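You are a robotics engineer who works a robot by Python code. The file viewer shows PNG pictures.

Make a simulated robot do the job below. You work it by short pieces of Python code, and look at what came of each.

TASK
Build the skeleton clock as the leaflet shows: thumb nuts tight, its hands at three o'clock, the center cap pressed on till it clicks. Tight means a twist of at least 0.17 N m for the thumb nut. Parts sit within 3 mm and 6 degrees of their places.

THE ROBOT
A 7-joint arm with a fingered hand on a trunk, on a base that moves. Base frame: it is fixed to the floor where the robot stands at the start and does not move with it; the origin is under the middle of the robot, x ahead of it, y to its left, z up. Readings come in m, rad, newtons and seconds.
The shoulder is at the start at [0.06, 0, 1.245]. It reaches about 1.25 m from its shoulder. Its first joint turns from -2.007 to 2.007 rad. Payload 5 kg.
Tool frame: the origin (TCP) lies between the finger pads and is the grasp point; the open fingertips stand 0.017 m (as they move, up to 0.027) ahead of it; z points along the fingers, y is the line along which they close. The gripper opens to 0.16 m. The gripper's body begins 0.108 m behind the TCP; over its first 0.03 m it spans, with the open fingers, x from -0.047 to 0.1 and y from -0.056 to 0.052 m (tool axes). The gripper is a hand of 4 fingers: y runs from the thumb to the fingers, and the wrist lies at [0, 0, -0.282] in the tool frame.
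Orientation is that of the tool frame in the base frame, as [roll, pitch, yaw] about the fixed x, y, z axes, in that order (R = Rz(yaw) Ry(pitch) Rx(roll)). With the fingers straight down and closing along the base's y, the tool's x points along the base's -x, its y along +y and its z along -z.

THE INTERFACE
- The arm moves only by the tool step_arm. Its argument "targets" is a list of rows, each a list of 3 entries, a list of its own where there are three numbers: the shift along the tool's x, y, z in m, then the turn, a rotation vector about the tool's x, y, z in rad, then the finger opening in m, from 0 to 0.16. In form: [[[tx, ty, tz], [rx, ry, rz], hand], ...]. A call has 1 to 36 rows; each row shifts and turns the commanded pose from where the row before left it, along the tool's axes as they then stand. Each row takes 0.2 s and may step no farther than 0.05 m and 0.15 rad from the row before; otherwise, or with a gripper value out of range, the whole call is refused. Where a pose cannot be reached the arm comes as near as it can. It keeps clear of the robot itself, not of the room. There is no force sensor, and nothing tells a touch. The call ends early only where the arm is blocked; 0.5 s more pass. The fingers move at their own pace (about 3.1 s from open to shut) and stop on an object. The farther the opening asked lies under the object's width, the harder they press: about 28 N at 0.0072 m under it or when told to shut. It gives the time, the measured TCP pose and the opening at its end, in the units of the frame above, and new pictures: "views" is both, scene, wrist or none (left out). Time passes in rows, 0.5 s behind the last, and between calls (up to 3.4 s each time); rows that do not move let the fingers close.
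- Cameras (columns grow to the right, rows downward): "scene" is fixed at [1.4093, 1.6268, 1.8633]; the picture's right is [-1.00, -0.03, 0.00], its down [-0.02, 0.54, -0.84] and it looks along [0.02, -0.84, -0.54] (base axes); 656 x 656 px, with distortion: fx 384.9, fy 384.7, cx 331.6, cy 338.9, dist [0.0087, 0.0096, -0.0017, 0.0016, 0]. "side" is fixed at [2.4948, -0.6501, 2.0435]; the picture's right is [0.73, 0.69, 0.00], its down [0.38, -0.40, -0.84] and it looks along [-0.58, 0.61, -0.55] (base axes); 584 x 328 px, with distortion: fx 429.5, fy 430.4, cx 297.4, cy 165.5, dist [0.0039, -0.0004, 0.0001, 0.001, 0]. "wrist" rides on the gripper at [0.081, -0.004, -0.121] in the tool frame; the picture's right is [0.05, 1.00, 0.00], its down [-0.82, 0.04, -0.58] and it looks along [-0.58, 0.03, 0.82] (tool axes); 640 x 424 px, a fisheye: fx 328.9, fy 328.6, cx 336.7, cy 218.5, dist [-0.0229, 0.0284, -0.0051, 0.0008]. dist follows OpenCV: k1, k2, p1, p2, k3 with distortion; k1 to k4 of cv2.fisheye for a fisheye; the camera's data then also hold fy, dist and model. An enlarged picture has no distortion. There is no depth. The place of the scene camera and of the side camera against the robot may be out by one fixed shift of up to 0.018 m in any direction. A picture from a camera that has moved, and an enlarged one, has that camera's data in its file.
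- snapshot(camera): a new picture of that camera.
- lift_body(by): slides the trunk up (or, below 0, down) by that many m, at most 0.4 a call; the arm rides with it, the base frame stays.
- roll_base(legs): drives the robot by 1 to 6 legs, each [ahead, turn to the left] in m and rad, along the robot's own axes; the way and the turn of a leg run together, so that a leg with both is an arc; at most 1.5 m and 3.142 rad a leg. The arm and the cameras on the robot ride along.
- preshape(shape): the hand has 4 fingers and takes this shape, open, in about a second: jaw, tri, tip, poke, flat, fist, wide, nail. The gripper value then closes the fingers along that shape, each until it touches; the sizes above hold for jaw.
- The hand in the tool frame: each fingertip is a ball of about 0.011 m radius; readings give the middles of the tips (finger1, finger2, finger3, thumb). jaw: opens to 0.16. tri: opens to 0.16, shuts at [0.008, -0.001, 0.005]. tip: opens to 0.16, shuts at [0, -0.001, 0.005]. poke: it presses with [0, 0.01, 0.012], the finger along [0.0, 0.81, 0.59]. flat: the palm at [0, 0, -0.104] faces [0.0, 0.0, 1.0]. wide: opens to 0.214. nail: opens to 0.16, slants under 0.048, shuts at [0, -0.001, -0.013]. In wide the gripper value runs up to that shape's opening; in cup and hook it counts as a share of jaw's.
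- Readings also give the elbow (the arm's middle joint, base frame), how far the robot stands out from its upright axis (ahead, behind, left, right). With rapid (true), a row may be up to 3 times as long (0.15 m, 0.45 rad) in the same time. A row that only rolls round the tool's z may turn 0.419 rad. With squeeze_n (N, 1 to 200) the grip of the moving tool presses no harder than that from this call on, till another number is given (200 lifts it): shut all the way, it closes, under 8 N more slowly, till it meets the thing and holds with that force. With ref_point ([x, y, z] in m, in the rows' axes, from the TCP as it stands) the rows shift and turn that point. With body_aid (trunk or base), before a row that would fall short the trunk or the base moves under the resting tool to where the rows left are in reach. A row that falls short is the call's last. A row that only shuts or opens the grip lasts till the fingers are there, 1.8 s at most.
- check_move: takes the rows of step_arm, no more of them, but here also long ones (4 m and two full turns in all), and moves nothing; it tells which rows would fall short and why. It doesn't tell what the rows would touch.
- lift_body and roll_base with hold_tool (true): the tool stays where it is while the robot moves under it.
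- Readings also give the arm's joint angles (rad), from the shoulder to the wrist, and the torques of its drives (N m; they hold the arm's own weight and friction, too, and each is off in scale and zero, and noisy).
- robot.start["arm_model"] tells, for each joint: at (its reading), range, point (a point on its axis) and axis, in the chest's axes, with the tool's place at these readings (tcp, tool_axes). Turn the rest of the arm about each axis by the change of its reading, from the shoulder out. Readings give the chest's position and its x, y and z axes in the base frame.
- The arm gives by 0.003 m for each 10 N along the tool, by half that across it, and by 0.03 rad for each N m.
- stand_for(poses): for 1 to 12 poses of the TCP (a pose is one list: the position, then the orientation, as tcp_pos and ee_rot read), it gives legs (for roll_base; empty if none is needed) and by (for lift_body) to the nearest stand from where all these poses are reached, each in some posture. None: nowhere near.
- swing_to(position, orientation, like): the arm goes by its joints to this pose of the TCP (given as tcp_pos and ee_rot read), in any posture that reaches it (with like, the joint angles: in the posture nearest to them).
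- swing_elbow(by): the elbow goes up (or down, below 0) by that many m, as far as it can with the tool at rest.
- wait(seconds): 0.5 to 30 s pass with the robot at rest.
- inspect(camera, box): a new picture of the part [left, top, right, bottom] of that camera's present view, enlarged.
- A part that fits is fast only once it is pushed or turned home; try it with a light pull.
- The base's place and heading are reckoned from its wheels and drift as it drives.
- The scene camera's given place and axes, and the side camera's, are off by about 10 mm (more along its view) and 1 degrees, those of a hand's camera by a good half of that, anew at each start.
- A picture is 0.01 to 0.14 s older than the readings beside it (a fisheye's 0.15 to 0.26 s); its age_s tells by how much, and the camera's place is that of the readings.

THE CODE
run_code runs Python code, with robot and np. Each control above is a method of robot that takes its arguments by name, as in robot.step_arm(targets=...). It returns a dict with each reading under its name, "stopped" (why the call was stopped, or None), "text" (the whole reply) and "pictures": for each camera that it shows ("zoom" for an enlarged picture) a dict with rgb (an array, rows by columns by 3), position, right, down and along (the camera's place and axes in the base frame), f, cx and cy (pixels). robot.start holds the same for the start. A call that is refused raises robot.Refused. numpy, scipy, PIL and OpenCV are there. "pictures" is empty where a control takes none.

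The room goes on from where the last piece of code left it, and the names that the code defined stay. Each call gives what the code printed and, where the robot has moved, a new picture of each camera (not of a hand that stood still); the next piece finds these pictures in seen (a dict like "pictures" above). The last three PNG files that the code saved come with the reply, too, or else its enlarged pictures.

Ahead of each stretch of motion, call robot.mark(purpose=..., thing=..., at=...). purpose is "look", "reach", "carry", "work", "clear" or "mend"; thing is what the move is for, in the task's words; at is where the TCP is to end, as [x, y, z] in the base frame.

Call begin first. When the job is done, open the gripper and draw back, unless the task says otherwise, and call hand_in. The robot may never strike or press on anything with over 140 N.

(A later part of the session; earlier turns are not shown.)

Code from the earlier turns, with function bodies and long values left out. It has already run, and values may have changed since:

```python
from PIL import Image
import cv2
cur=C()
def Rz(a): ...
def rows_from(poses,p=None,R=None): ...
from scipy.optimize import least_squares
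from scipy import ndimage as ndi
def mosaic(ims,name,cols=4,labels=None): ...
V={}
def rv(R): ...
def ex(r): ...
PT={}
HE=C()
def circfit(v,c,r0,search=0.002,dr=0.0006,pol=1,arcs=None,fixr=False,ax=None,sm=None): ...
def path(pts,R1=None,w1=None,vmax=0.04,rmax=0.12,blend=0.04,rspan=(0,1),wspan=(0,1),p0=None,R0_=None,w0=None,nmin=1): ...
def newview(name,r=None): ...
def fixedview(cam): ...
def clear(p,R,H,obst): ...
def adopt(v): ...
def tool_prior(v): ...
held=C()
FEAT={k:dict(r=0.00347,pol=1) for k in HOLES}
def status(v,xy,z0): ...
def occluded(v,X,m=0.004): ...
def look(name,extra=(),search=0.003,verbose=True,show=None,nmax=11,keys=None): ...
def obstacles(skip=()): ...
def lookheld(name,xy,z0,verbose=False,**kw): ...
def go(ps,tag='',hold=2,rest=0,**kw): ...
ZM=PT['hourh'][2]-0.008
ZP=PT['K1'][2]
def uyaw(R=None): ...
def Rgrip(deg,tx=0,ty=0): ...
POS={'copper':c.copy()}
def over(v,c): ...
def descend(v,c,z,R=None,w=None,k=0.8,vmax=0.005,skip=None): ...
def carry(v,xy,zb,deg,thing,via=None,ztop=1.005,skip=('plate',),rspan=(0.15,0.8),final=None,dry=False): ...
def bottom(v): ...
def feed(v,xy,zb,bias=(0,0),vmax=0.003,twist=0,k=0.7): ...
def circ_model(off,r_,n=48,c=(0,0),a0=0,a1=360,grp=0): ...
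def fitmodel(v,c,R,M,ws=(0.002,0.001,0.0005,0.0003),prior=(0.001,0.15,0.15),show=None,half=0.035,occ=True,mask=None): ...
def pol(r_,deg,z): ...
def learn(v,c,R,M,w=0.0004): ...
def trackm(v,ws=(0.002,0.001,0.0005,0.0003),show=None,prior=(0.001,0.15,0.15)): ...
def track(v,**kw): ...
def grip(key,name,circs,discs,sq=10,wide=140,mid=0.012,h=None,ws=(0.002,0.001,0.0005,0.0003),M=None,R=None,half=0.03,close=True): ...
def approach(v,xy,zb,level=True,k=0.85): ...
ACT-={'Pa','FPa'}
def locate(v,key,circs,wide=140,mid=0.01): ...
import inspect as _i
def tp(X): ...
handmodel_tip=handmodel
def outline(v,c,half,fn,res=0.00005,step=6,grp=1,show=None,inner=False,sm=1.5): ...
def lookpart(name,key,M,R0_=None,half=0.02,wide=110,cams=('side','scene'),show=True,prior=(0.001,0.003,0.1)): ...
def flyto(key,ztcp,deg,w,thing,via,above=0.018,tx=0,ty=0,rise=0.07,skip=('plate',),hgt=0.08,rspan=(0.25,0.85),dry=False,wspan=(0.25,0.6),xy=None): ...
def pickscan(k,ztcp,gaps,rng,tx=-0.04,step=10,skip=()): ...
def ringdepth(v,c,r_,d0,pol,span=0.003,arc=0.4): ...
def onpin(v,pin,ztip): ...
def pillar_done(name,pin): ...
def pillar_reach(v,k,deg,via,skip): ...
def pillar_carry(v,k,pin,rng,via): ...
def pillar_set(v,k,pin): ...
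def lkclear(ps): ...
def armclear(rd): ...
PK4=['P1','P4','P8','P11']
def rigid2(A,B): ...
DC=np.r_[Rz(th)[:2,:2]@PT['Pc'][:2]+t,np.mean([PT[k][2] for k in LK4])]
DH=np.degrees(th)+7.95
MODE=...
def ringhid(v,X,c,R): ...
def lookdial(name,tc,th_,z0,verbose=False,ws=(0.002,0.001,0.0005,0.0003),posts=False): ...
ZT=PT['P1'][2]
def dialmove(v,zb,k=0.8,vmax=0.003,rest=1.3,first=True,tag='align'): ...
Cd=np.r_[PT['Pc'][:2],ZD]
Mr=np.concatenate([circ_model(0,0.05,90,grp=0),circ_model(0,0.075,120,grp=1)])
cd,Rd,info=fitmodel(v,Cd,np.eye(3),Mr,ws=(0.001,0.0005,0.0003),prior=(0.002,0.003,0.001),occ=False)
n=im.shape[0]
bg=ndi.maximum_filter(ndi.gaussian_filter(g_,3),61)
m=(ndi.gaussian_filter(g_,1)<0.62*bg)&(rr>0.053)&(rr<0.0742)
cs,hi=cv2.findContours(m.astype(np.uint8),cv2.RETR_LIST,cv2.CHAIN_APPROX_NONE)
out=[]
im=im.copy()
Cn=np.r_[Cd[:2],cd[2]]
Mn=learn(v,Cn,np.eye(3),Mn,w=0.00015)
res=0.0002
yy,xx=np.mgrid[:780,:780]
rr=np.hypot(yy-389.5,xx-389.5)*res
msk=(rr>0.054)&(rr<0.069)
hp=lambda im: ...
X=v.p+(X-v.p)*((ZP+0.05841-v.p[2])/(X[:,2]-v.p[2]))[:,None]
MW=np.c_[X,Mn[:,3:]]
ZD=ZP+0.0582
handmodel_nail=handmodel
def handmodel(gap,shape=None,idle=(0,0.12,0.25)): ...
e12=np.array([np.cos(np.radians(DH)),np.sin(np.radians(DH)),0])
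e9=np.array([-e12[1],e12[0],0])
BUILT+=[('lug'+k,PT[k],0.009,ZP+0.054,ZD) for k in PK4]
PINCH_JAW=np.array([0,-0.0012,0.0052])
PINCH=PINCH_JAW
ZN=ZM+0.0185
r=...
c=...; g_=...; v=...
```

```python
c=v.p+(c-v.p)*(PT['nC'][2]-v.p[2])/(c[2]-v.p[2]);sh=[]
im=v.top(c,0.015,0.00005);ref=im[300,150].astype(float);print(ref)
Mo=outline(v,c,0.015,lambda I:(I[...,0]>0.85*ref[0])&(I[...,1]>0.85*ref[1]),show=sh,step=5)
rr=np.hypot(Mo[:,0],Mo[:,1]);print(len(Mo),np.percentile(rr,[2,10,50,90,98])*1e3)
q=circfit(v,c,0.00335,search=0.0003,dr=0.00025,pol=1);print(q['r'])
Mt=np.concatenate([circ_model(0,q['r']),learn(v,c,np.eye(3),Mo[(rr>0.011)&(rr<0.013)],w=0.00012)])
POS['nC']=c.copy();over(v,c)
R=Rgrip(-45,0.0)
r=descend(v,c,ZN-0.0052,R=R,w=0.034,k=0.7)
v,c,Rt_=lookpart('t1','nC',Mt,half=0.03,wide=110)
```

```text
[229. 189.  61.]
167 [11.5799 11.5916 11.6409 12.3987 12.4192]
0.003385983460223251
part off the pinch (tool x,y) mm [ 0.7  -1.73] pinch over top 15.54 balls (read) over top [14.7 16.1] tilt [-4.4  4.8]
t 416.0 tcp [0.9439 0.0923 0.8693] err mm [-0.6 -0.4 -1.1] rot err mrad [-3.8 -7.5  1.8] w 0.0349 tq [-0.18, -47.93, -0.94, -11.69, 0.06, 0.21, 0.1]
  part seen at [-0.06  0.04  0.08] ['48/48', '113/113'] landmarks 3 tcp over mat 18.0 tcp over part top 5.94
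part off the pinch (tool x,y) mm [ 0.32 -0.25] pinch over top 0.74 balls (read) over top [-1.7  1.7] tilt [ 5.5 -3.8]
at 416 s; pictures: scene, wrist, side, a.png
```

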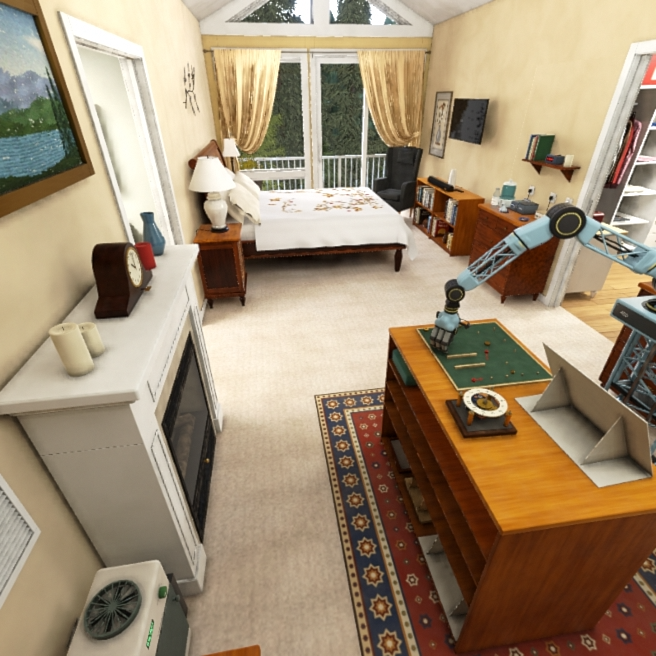

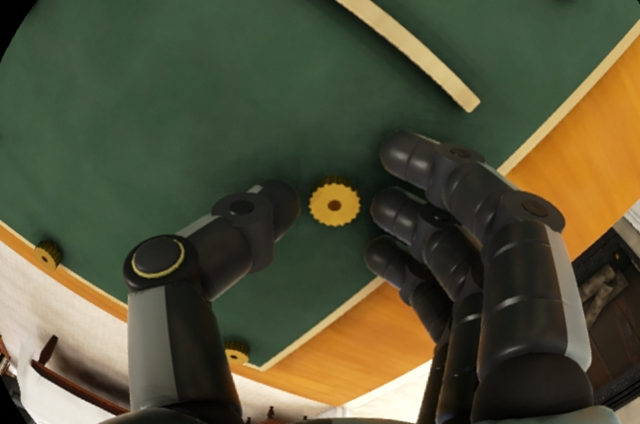

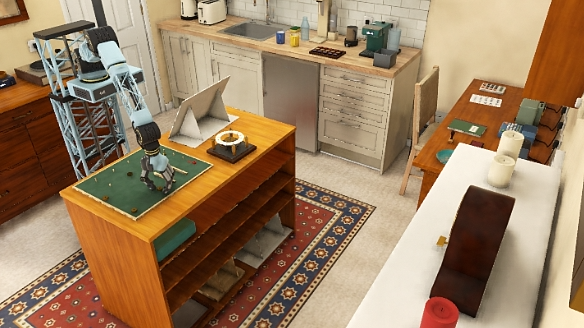

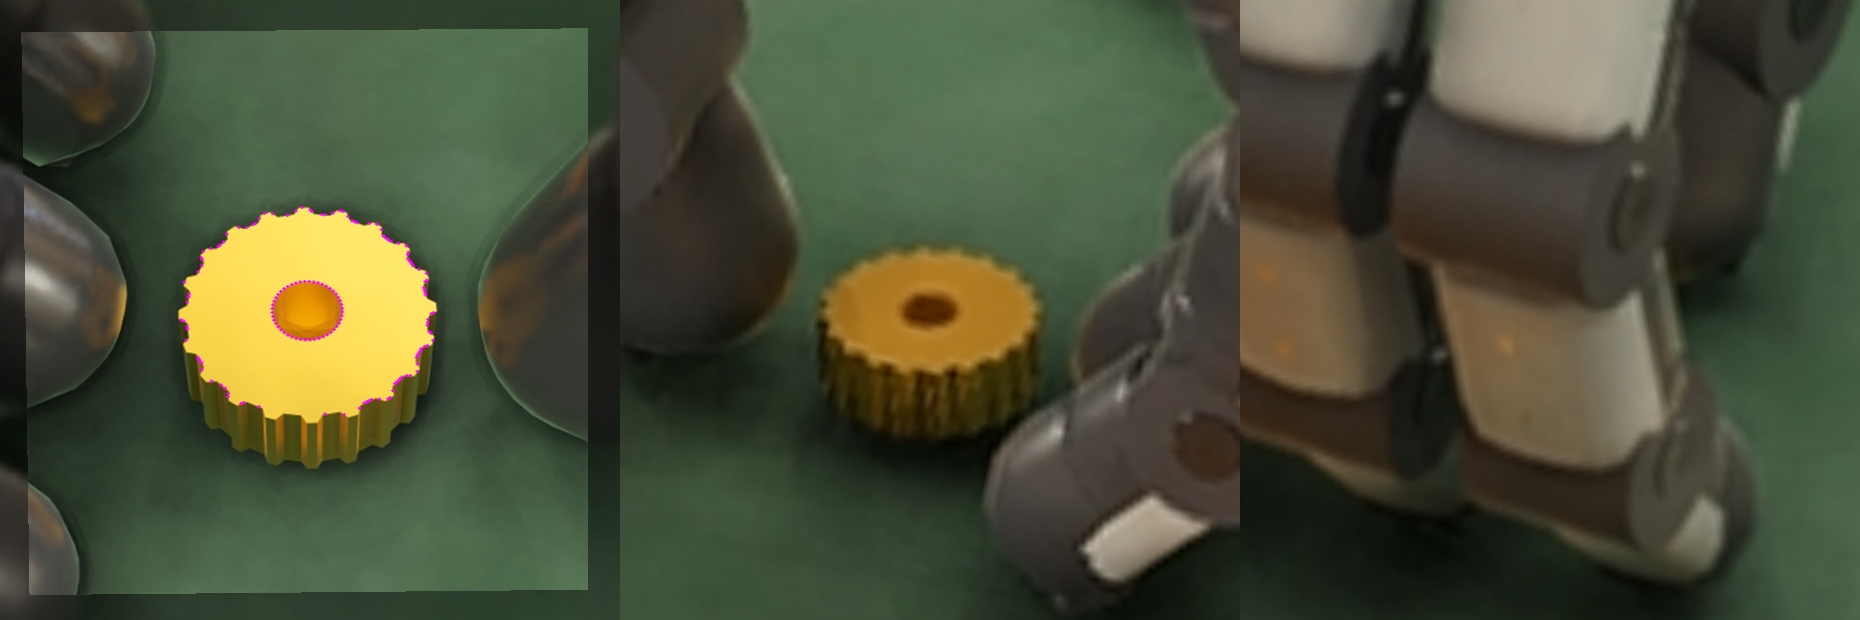

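```python
# make the outline 22-fold symmetric
o=Mt[48:];a_=np.arctan2(o[:,1],o[:,0]);rr=np.hypot(o[:,0],o[:,1]);ph=np.angle(((rr-rr.mean())*np.exp(22j*a_)).sum())/22;print('phase',np.degrees(ph))
def nutmodel(ph):
    out=[circ_model(0,0.003385,36)]
    for i in range(22):
        b=ph+i*2*np.pi/22;P=lambda r_,d:np.array([r_*np.cos(b+d),r_*np.sin(b+d),0])
        for p_,q_ in ((P(0.0124,-0.040),P(0.0124,0.040)),(P(0.0116,0.080),P(0.0116,2*np.pi/22-0.080)),(P(0.0124,0.040),P(0.0116,0.080)),(P(0.0116,-0.080),P(0.0124,-0.040))):
            t=(q_-p_)/np.linalg.norm(q_-p_);out.append(np.r_[(p_+q_)/2,t,1][None])
    return np.concatenate(out)
M2=nutmodel(ph);L2=learn(v,c,Rt_,M2,w=0.00025)
if len(L2)==len(M2):
    d=(L2[36:,:3]-M2[36:,:3]).reshape(22,4,3);T_=M2[36:,3:6].reshape(22,4,3);N_=np.cross(T_,[0,0,1.]);s=np.median((d*N_).sum(-1),0);print('shifts',s*1e3)
    M2[36:,:3]+=(N_*s[None,:,None]).reshape(-1,3)
else: print(len(L2),len(M2))
Mt=M2;POS['nC']=c.copy();adopt(v)
v=grip('nC','t2',None,[(0,0.0125),(0.01,0.0125)],sq=6,wide=110,mid=0.002,h=0.012,M=Mt,R=Rt_,half=0.03);held.head=None
if 0.012<v.read['width']<0.026:
    adopt(v);robot.mark(purpose='carry',thing='thumb nut',at=list(np.r_[PT['P4'][:2],ZP+0.078]))
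    r=go(path([cur.p+[0,0,0.016]],vmax=0.006),'lift',hold=0,rest=1.0);print(r['fingertips'])
    v=lookheld('t3',POS['nC'],ZM);print(np.round(held.c*1e3,2),np.round(held.a*1e3))
```

```text
phase -0.4084037269417243
71 124
t 418.3 tcp [0.9437 0.092  0.8694] err mm [-0.6 -0.5 -0.5] rot err mrad [ 0.  -2.   0.7] w 0.016 tq [-0.33, -48.18, -1.1, -11.58, 0.06, 0.26, 0.08]
[[0.0296, 0.0076, 0.0046], [-0.0008, 0.019, 0.0055], [-0.0301, 0.0081, 0.0052], [0.0007, -0.0229, 0.0025]]
  held: moved [ 0.59 -0.63 -0.73] turned mrad [-2.5 -4.1 80.2] ['36/36', '24/56'] heading -4.59
bottom off axis mm [-0.8  -0.05] height over seat 0.79 tilt mrad [-5.8  2.3]
  top in tool [ 0.83 -1.83  5.31]
t 420.4 tcp [0.9429 0.0923 0.8867] err mm [-1.1 -0.1  0.7] rot err mrad [ 0.4 -1.5  0.2] w 0.014 tq [-0.43, -47.89, -0.89, -11.85, 0.04, 0.21, 0.12]
[[0.0296, 0.0076, 0.0046], [0.0001, 0.0201, 0.0064], [-0.0306, 0.007, 0.0054], [0.0007, -0.0229, 0.0025]]
  held: moved [ 0.38  0.89 -0.32] turned mrad [16.   7.4 -9.2] ['36/36', '24/60'] heading -4.08
bottom off axis mm [-1.72  2.09] height over seat 17.76 tilt mrad [11.2  8. ]
  landmarks 2 top off axis [-1.59  2.18]
[ 1.2  -0.94  4.99] [   -9.    15. -1000.]
at 420 s; pictures: scene, wrist, side, a.png
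```

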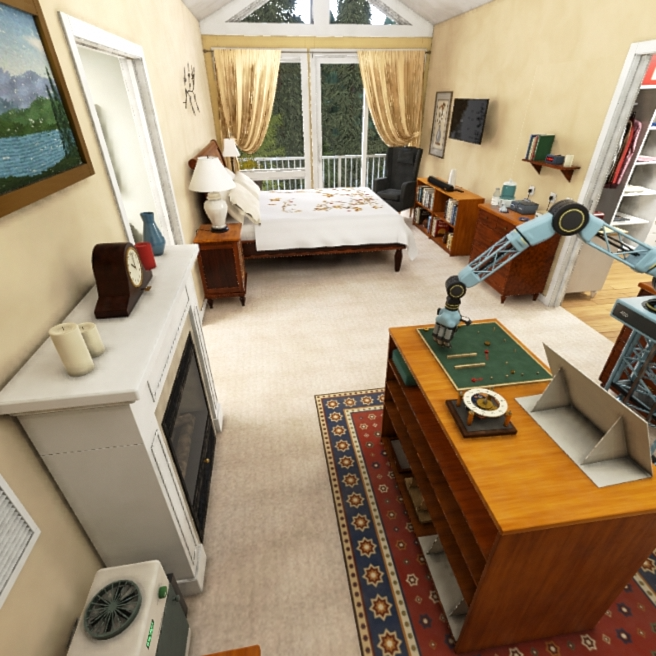

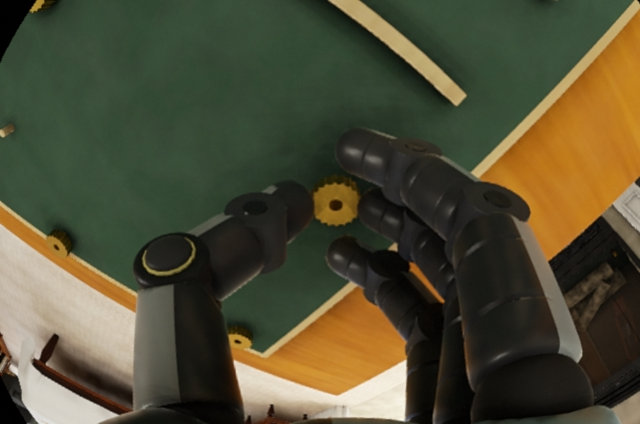

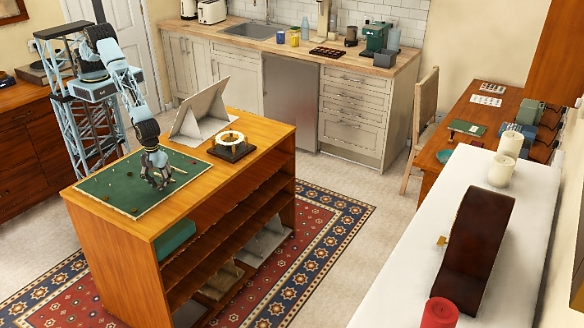

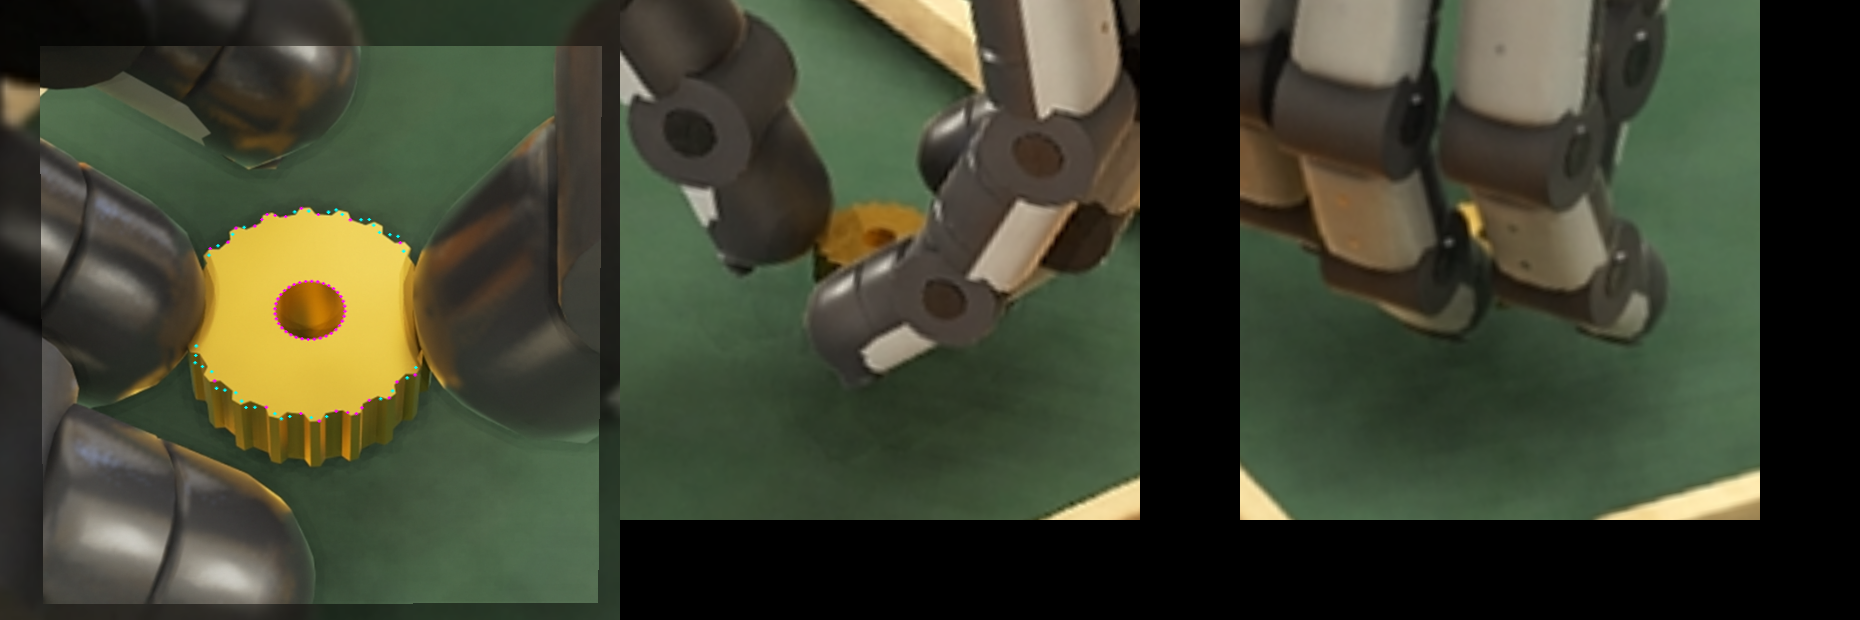

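```python
amp={n_:abs(((rr-rr.mean())*np.exp(1j*n_*a_)).sum()) for n_ in range(16,27)};NK=max(amp,key=amp.get);print(NK,{k:round(x*1e3) for k,x in amp.items()})
ph=np.angle(((rr-rr.mean())*np.exp(1j*NK*a_)).sum())/NK
def nutmodel(ph,t1=0.040,t2=0.085):
    out=[circ_model(0,0.003385,36)]
    for i in range(NK):
        b=ph+i*2*np.pi/NK;P=lambda r_,d:np.array([r_*np.cos(b+d),r_*np.sin(b+d),0])
        for p_,q_ in ((P(0.0124,-t1),P(0.0124,t1)),(P(0.0116,t2),P(0.0116,2*np.pi/NK-t2)),(P(0.0124,t1),P(0.0116,t2)),(P(0.0116,-t2),P(0.0124,-t1))):
            t=(q_-p_)/np.linalg.norm(q_-p_);out.append(np.r_[(p_+q_)/2,t,1][None])
    return np.concatenate(out)
v1=V['t1'];M2=nutmodel(ph);L2=learn(v1,POS['nC'],Rt_,M2,w=0.0003);print(len(L2),len(M2))
N_=np.cross(M2[:,3:6],[0,0,1.]);idx=[int(np.argmin(np.linalg.norm(M2[:,3:6]-q[3:6],axis=1)+np.linalg.norm(M2[:,:3]-q[:3],axis=1)*100)) for q in L2[36:]]
s=np.array([(q[:3]-M2[i,:3])@N_[i] for q,i in zip(L2[36:],idx)]);kind=(np.array(idx)-36)%4
for k_ in range(4):
    m_=np.median(s[kind==k_]);print(k_,round(m_*1e3,3),round(np.std(s[kind==k_])*1e3,3),(kind==k_).sum());M2[36+k_::4,:3]+=m_*N_[36+k_::4]
Mt=M2;held.M=Mt
def fitnut(v,c,R,show=None,prior=(0.001,0.1,0.2),ws=(0.0012,0.0006,0.0003)):
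    best=None
    for d in (0,1,-1,2):
        c2,R2,info=fitmodel(v,c,R@Rz(d*2*np.pi/NK/4),Mt,ws=ws,prior=prior,half=0.03);sc=sum(int(i.split('/')[0]) for i in info)
        if best is None or sc>best[0]+2: best=(sc,c2,R2)
    return fitmodel(v,best[1],best[2],Mt,ws=ws[-1:],prior=prior,half=0.03,show=show)
_trackm=trackm
def trackm(v,ws=(0.002,0.001,0.0005,0.0003),show=None,prior=(0.001,0.15,0.15)):
    if held.M is not Mt: return _trackm(v,ws=ws,show=show,prior=prior)
    c,R,info=fitnut(v,v.tp+v.tR@held.c,v.tR@held.R,show=show,ws=ws)
    ct,Rt=v.tR.T@(c-v.tp),v.tR.T@R
    print('  held: moved',np.round((ct-held.c)*1e3,2),'turned mrad',np.round(rv(Rt@held.R.T)*1e3,1),info);held.c,held.R,held.a=ct,Rt,Rt[:,2]
sh=[];v=V['t3'];track(v,show=sh);status(v,POS['nC'],ZM);print(np.round(held.c*1e3,2),np.round(held.a*1e3));mosaic(sh,'a.png')

# camera pose from the dial's numerals together with the point landmarks
def handhid(v,X,m=0.002):
    H,_=handmodel(min(max(v.read['width']+0.003,0.004),0.15));k=H[:,2]>-0.11;Cc=H[k,:3]@v.tR.T+v.tp;rr_=H[k,3]
    D=X-v.p;L=np.linalg.norm(D,axis=1);D=D/L[:,None];t=np.clip(D@(Cc-v.p).T,0,L[:,None]);d=np.linalg.norm((Cc-v.p)[None]-t[...,None]*D[:,None],axis=2)
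    hid=(d<rr_[None]+m).any(1)
    if held.on:
        for off,r_ in held.discs:
            c=v.tp+v.tR@(held.c-held.a*off);s=(c[2]-v.p[2])/(X[:,2]-v.p[2]);hid|=np.linalg.norm((v.p+s[:,None]*(X-v.p)-c)[:,:2],axis=1)<r_+0.002
    return hid
def dialfix(v,verbose=True,sig=0.00012,prior=(0.001,0.0025)):
    u=v.pix(v.base,MW[:,:3]);ok0=(u[:,0]>12)&(u[:,0]<628)&(u[:,1]>10)&(u[:,1]<414)&~handhid(v,MW[:,:3])
    if ok0.sum()<25: print('  dial not in view');return
    X0,T0,u=MW[ok0,:3],MW[ok0,3:6],u[ok0];todo=np.ones(len(u),bool);n_=0
    while todo.sum()>12 and n_<7:
        cnt=[(np.abs(u[todo]-q).max(1)<50).sum() for q in u];i=int(np.argmax(cnt));v.shoot(X0[i],120);todo&=np.abs(u-u[i]).max(1)>52;n_+=1
    X0,T0=X0[~todo],T0[~todo];ks=[k for k in v.obs if k in PT];pt,Rt=tool_prior(v)
    P=np.array([PT[k] for k in ks]).reshape(-1,3);xy=np.array([v.obs[k][0] for k in ks]).reshape(-1,2);sg=np.array([np.hypot(v.obs[k][1],0.00008/np.linalg.norm(PT[k]-v.p)) for k in ks])
    def st_(d): v.tp=pt+d[:3];v.tR=ex(d[3:])@Rt;v.p=v.tp+v.tR@HE.p;v.R=v.tR@HE.R
    x=np.r_[v.tp-pt,rv(v.tR@Rt.T)];x0=x.copy();N=np.cross(T0,[0,0,1.])
    # which side is dark
    if not hasattr(dialfix,'s'): dialfix.s=np.sign(V['d9'].sample(MW[:,:3]+0.0003*np.cross(MW[:,3:6],[0,0,1.])).mean(-1)-V['d9'].sample(MW[:,:3]-0.0003*np.cross(MW[:,3:6],[0,0,1.])).mean(-1))
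    sgn=dialfix.s[ok0][~todo]
    for w in (0.0016,0.0008,0.0004,0.0003):
        st_(x);t=np.arange(-w-0.0002,w+0.0002,0.00005);I=v.sample(X0[:,None]+t[None,:,None]*N[:,None]).mean(-1);G=(sgn[:,None]*ndi.gaussian_filter1d(I,2,axis=1,order=1))[:,4:-4];tt=t[4:-4]
        k=(G*np.exp(-0.5*(tt/(1.2*w))**2)).argmax(1);ok=(G[np.arange(len(k)),k]>2)&(k>0)&(k<len(tt)-1);Dt=((X0+tt[k][:,None]*N)[ok]-v.p)@v.R;wt=min(1,np.sqrt(12/max(ok.sum(),1)))
        def res(d):
            st_(d);D=Dt@v.R.T;Y=v.p+D*((X0[ok,2]-v.p[2])/D[:,2])[:,None];e=((Y-X0[ok])*N[ok]).sum(1)/max(sig,w/4);e=np.sign(e)*np.sqrt(np.log1p(e*e))*wt
            pe=((v.norm(P)-xy)/sg[:,None]).ravel() if ks else np.zeros(0);pe=np.sign(pe)*2*np.sqrt(np.log1p(pe*pe/4))
            return np.r_[d[:3]/prior[0],d[3:]/prior[1],pe,e]
        s=least_squares(res,x,x_scale=1e-3);x=s.x
    st_(x);e=s.fun[6+2*len(ks):]/wt;sd_=np.sqrt(np.diag(np.linalg.inv(s.jac.T@s.jac)))
    if verbose: print('  dial fix %d/%d'%((np.abs(e)<0.8).sum(),len(X0)),'change',np.round((x-x0)*1e3,2),'sd',np.round(sd_[:3]*1e3,2),'points',{k:round(float(q),1) for k,q in zip(ks,np.linalg.norm(s.fun[6:6+2*len(ks)].reshape(-1,2),axis=1))},'true-cmd',np.round((v.tp-v.cmd[0])*1e3,2))
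_look=look;Cdw,Rdw=np.r_[PT['Pc'][:2],ZD],Rz(np.radians(7.95))
def look(name,extra=(),search=0.003,verbose=True,show=None,nmax=11,keys=None):
    v0=newview(name);keys=[k for k in (keys or sorted(ACT)) if not ringhid(v0,PT[k],Cdw,Rdw)]
    v=_look(name,extra,search,verbose,show,nmax,keys)
    if np.linalg.norm((v.tp-PT['Pc'])[:2])<0.13: dialfix(v)
    return v
for k in ('FP1','FP4','FP8','FP11'): ACT.discard(k)
```

```text
20 {16: 5, 17: 3, 18: 2, 19: 6, 20: 21, 21: 5, 22: 2, 23: 4, 24: 2, 25: 1, 26: 1}
116 116
0 0.116 0.016 20
1 0.116 0.013 20
2 0.081 0.014 20
3 0.081 0.013 20
  held: moved [-0.97  0.05  1.49] turned mrad [ -6.5  -3.9 -85.4] ['36/36', '53/53']
bottom off axis mm [-0.9   1.44] height over seat 16.28 tilt mrad [3.5 7.2]
[ 0.23 -0.89  6.48] [   -4.     9. -1000.]
at 420 s; pictures: a.png
```

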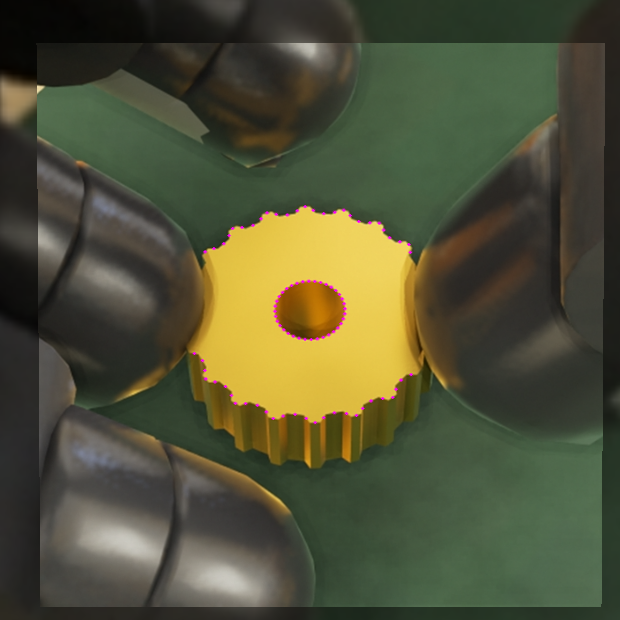

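```python
for k in PK4:
    ob=[o for o in obstacles(['plate',k,'pil'+k,'lug'+k,'ring'])];out=[]
    for a_ in range(-240,100,10):
        R=Rgrip(a_);p=np.r_[PT[k][:2],ZP+0.0777]-np.r_[(R@PINCH)[:2],0];b=min(clear(p,R,handmodel(g_)[0],ob) for g_ in (0.016,0.034));out.append((round(b[0]*1e3,1),a_,b[1]))
    print(k,sorted(out)[:3],round(min(lkclear([(np.r_[PT[k][:2],ZP+0.0777],Rgrip(a_),0.03)]) for a_ in range(-240,100,20))*1e3))
r=carry(v,PT['P4'],ZT+0.006,80,'thumb nut',via=[[0.89,0.32,1.0]],ztop=0.99,rspan=(0.08,0.92))
if r:
    v=lookheld('t4',PT['P4'],ZT,verbose=True)
```

```text
P1 [(np.float64(16.2), -240, 'anchor'), (np.float64(16.2), -230, 'anchor'), (np.float64(16.2), -220, 'anchor')] 200
P4 [(np.float64(13.9), -100, 'blue'), (np.float64(14.0), -10, 'blue'), (np.float64(14.5), 0, 'blue')] 78
P8 [(np.float64(16.9), -180, 'hourwheel'), (np.float64(17.0), -90, 'hourwheel'), (np.float64(17.3), -80, 'hourwheel')] 89
P11 [(np.float64(16.7), -180, 'hourwheel'), (np.float64(16.7), 90, 'hourwheel'), (np.float64(17.0), 80, 'hourwheel')] 209
rows 24 least clearance mm 11.2 P4 row 23 leaflet 105
every row is in reach
t 426.9 tcp [0.8541 0.4746 0.9597] err mm [ 1.4 -0.1 -1.5] rot err mrad [ 3.7  3.2 -5.6] w 0.014 tq [-0.29, -42.71, 8.25, -10.44, 0.04, 0.27, 0.11]
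[0.251, 0.918, 0.571, 1.58, -0.597, 0.838, -2.206]
t4 pnp {'TPc': 0.0, 'P8': 0.1} 
  true-read [-0.8 -0.   0.2  0.3  0.2  0.6] sd [0.27 0.4  0.4  2.01 2.2  2.  ] 
  true [0.8525 0.4749 0.96  ] true-cmd [-0.18  0.19 -1.25  3.72  2.52 -4.7 ]
  dial fix 277/311 change [ 0.07  0.12 -0.15  1.38 -0.89  0.05] sd [0.15 0.23 0.27] points {'TPc': 0.9, 'P8': 1.3} true-cmd [-0.11  0.31 -1.4 ]
  held: moved [-0.22 -0.08  0.5 ] turned mrad [-7.2  1.5 -1.5] ['36/36', '52/52']
bottom off axis mm [-0.11  0.6 ] height over seat 4.1 tilt mrad [ 9.  -4.9]
  landmarks 2 top off axis [-0.    0.54]
at 427 s; pictures: scene, wrist, side, a.png
```

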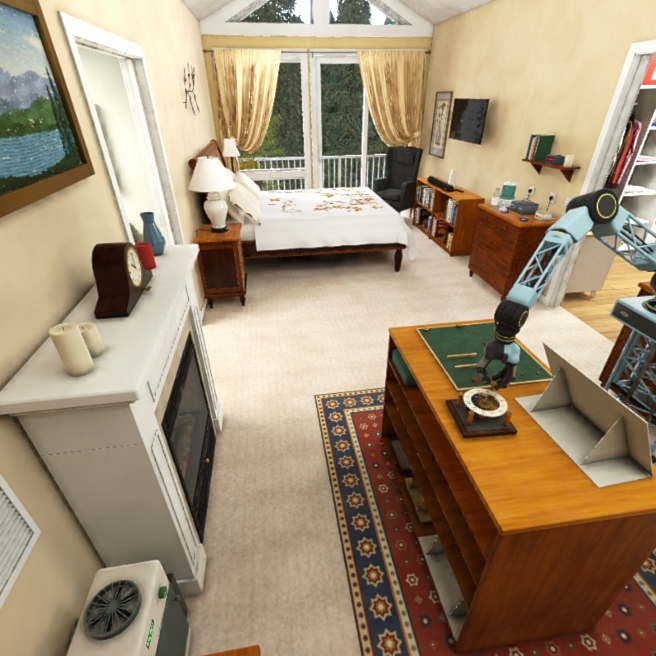

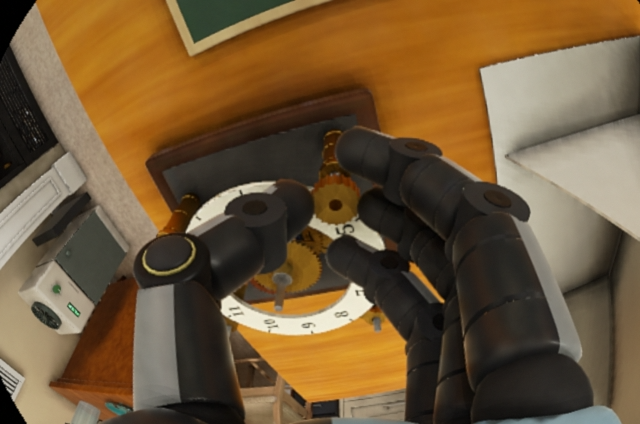

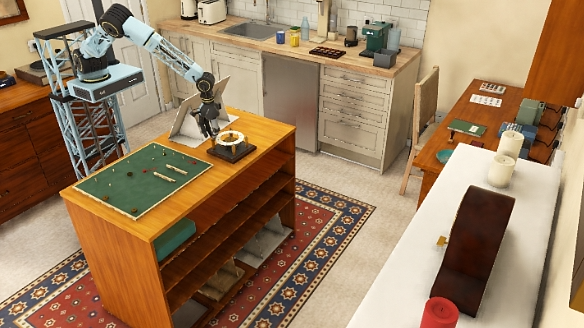

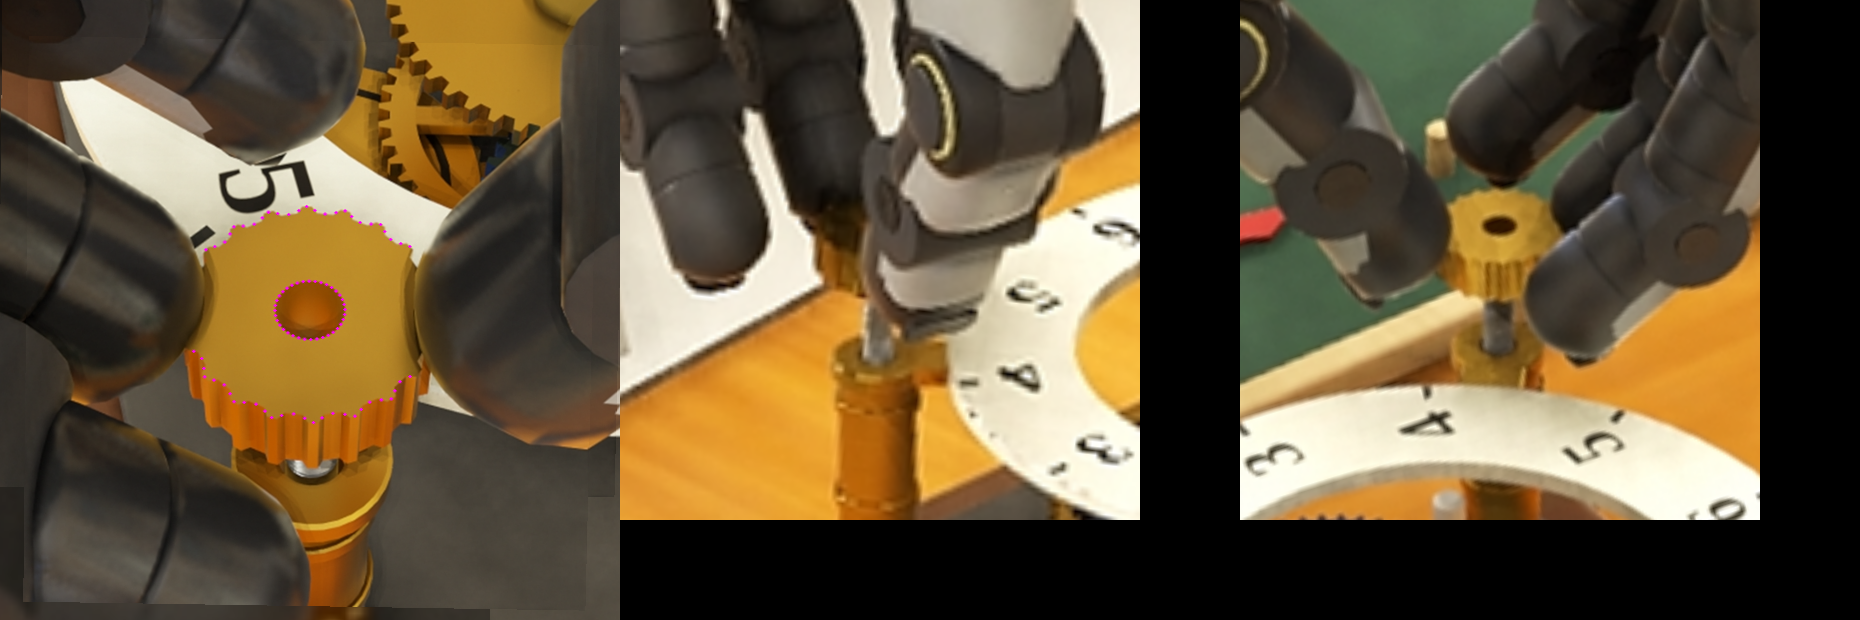

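```python
r=approach(v,PT['P4'],ZT+0.0015,k=0.6);v=lookheld('t5',PT['P4'],ZT)
if np.linalg.norm((bottom(v)-PT['P4'])[:2])<0.0009:
    r=feed(v,PT['P4'],ZT-0.0045,vmax=0.002,k=0.5);v=lookheld('t6',PT['P4'],ZT)
```

```text
t 428.9 tcp [0.8538 0.4736 0.9574] err mm [ 1.2 -1.   0.2] rot err mrad [-1.4  1.6 -1. ] w 0.014 tq [-0.22, -43.05, 8.69, -10.61, 0.05, 0.26, 0.08]
  dial fix 270/308 change [ 0.07  0.19 -0.22  1.33 -1.04 -0.19] sd [0.18 0.26 0.28] points {'TPc': 0.7, 'P8': 1.4} true-cmd [ 0.26 -1.33  0.84]
  held: moved [ 0.18  0.01 -0.33] turned mrad [-1.4  2.3 -0.2] ['36/36', '53/53']
bottom off axis mm [ 0.14 -1.29] height over seat 2.67 tilt mrad [11.4 -3.2]
  landmarks 2 top off axis [ 0.27 -1.33]
at 429 s; pictures: scene, wrist, side, a.png
```

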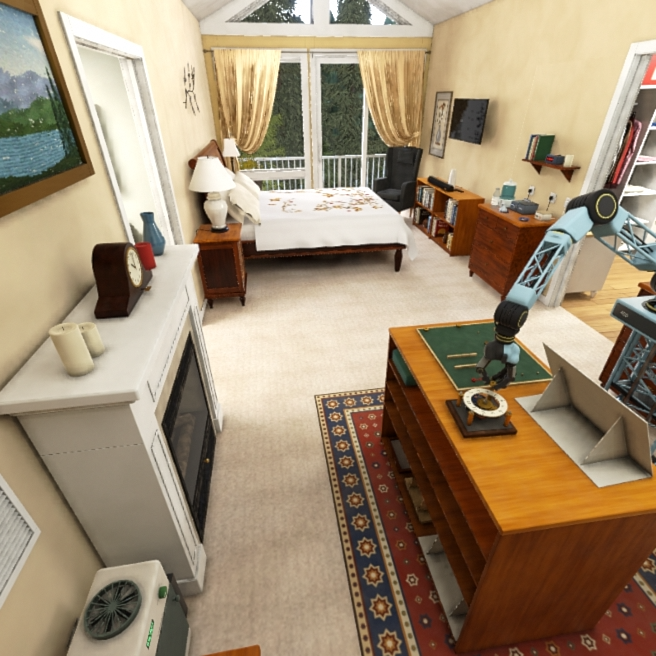

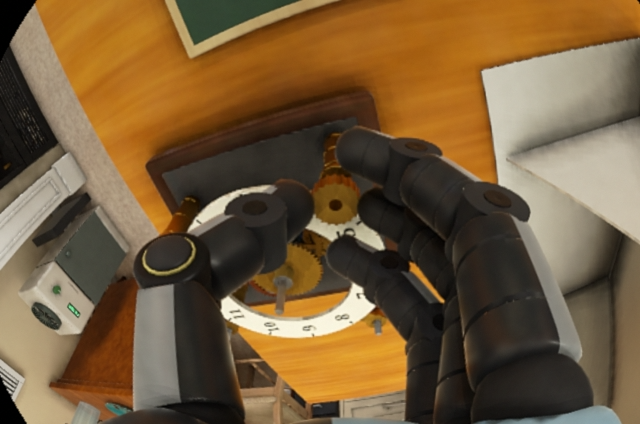

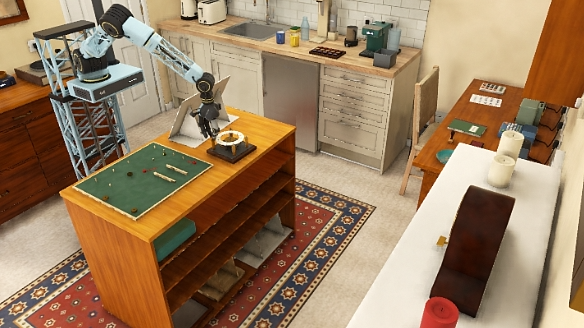

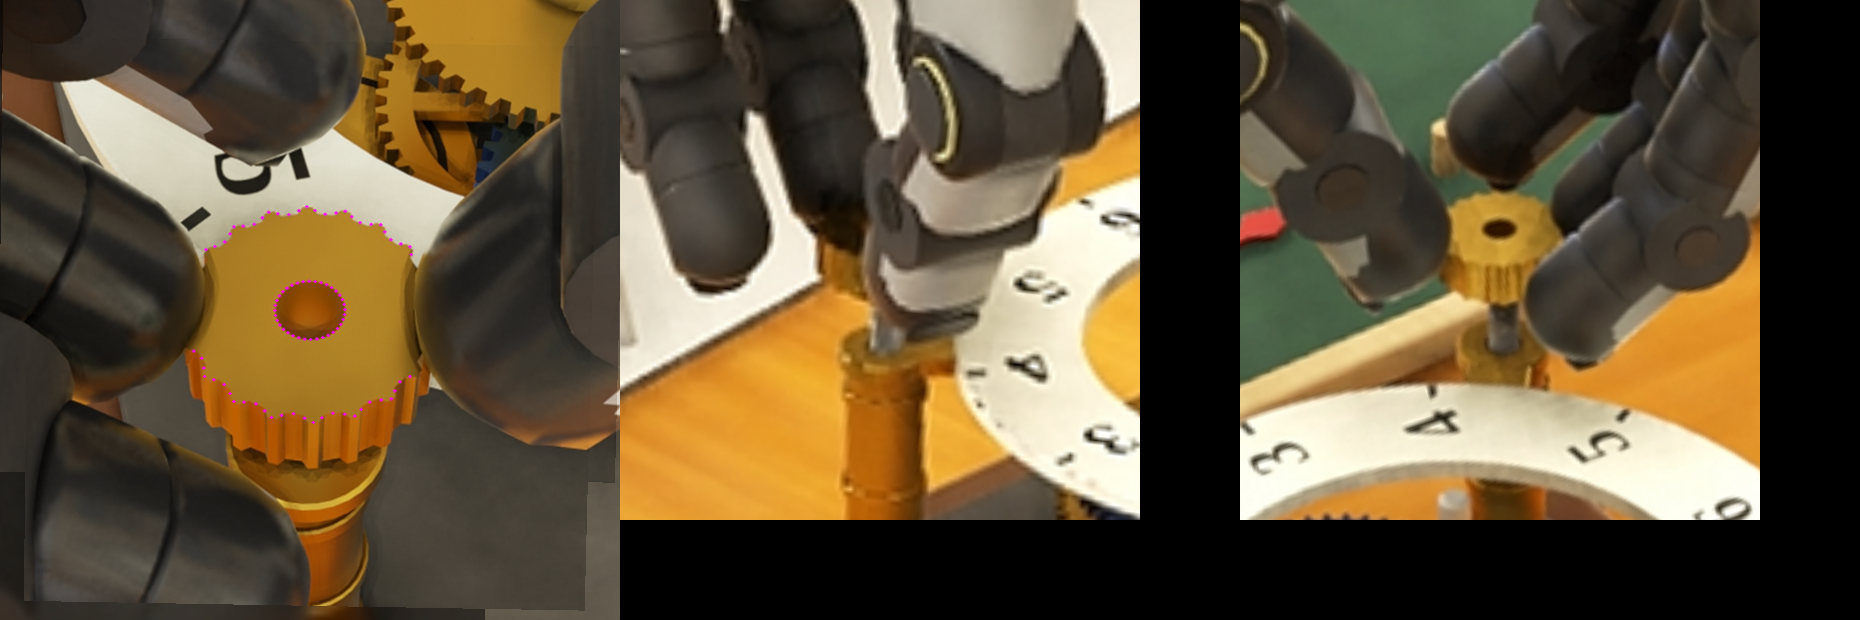

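```python
r=feed(v,PT['P4'],ZT-0.004,vmax=0.002,k=0.75);v=lookheld('t6',PT['P4'],ZT)
```

```text
t 431.1 tcp [0.8536 0.4761 0.9522] err mm [0.8 1.8 0.8] rot err mrad [-1.7  1.  -0.3] w 0.014 tq [-0.21, -42.85, 8.55, -10.47, 0.07, 0.21, 0.08]
  dial fix 257/286 change [-0.01  0.08 -0.12  1.17 -1.07 -0.78] sd [0.19 0.26 0.27] points {'TPc': 0.6, 'P8': 1.4} true-cmd [-0.4   0.45  0.04]
  held: moved [-0.06  0.    0.1 ] turned mrad [-0.9 -2.2 -0.3] ['36/36', '53/53']
bottom off axis mm [-0.36  0.22] height over seat -4.06 tilt mrad [11.5 -5.5]
  landmarks 2 top off axis [-0.22  0.15]
at 431 s; pictures: scene, wrist, side, a.png
```

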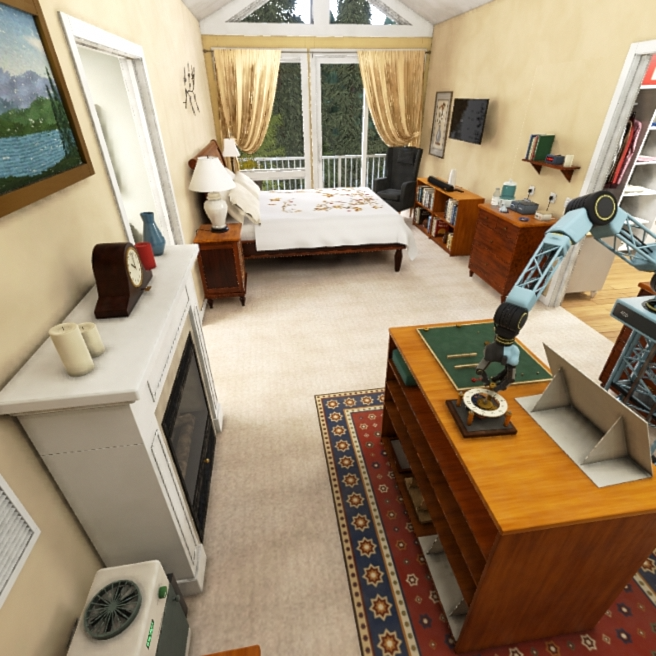

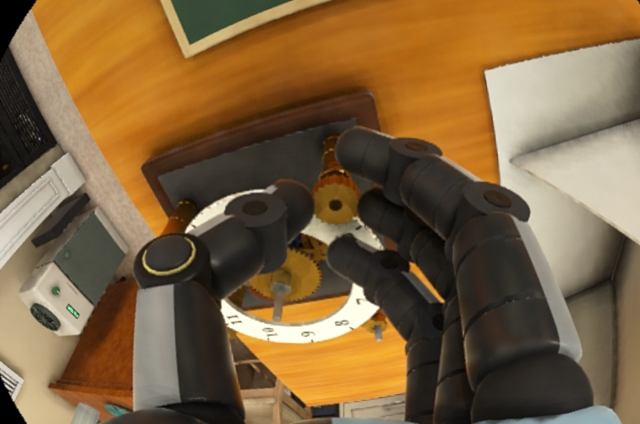

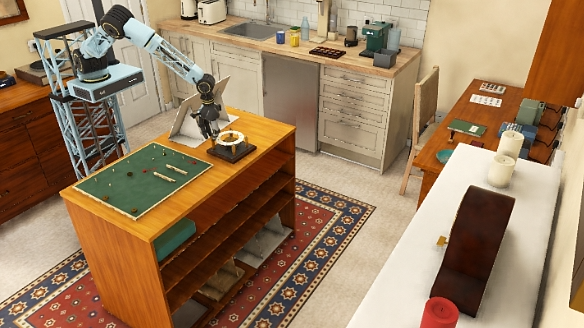

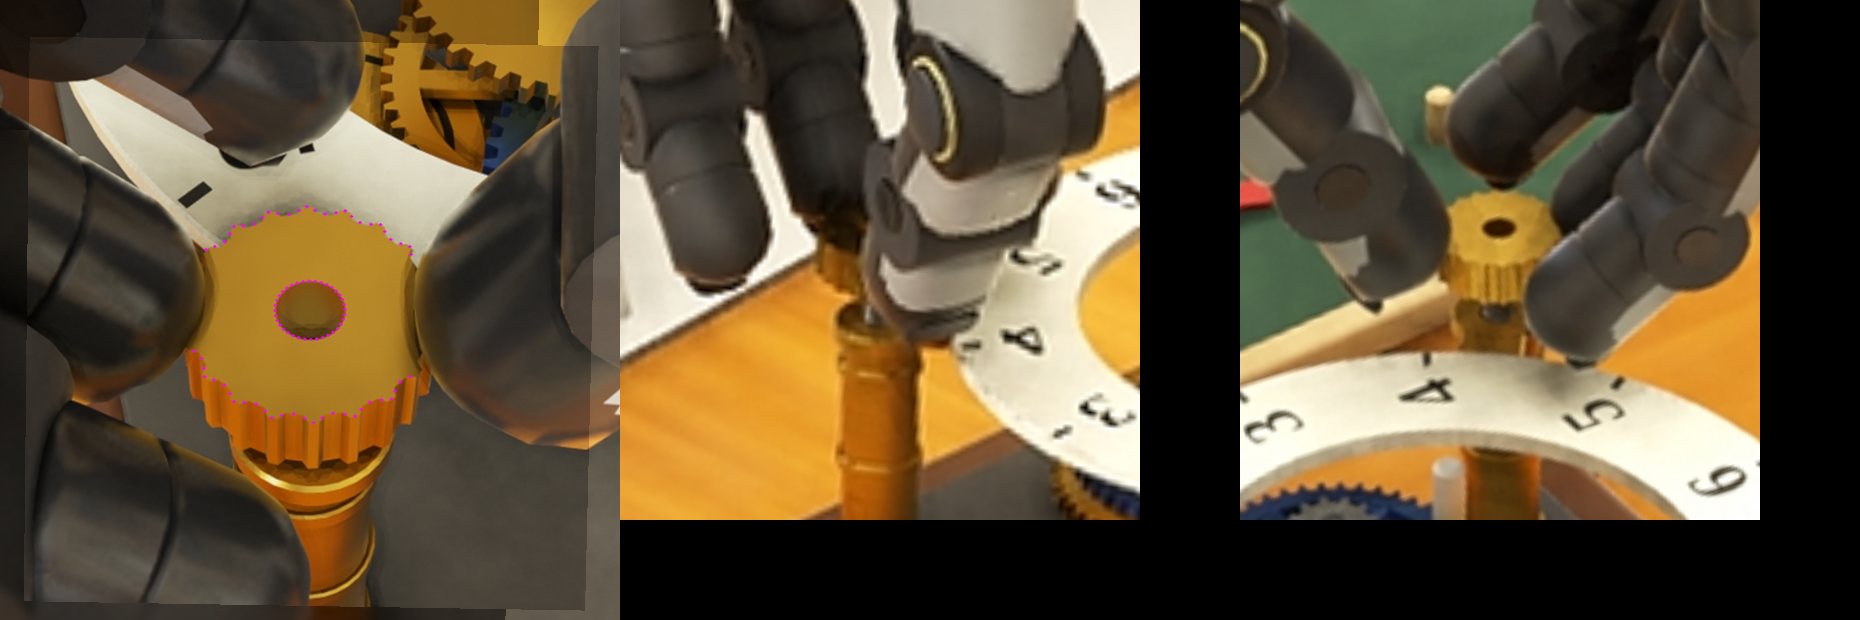

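```python
r=feed(v,PT['P4'],ZD+0.0018,vmax=0.0015,k=0.4);v=lookheld('t7',PT['P4'],ZD);print('tcp over plate',(v.tp[2]-ZP)*1e3,np.round(held.c*1e3,2))
```

```text
t 433.3 tcp [0.8549 0.4741 0.9482] err mm [ 2.4 -0.5  2.7] rot err mrad [-0.6  1.2  0.1] w 0.0125 tq [0.27, -40.25, 6.64, -9.47, -0.22, 0.18, 0.08]
  dial fix 239/269 change [ 0.01  0.14 -0.15  1.33 -1.1  -0.72] sd [0.19 0.28 0.28] points {'TPc': 0.8, 'P8': 1.5} true-cmd [0.94 0.35 3.33]
  held: moved [-0.16 -0.93 -0.06] turned mrad [-153.7   73.   -15.9] ['36/36', '50/51']
bottom off axis mm [-0.28 -0.05] height over seat 5.37 tilt mrad [173.9  39. ]
  landmarks 2 top off axis [1.8  0.42]
tcp over plate 82.09650178811678 [-0.03 -1.88  6.7 ]
at 433 s; pictures: scene, wrist, side, a.png
```

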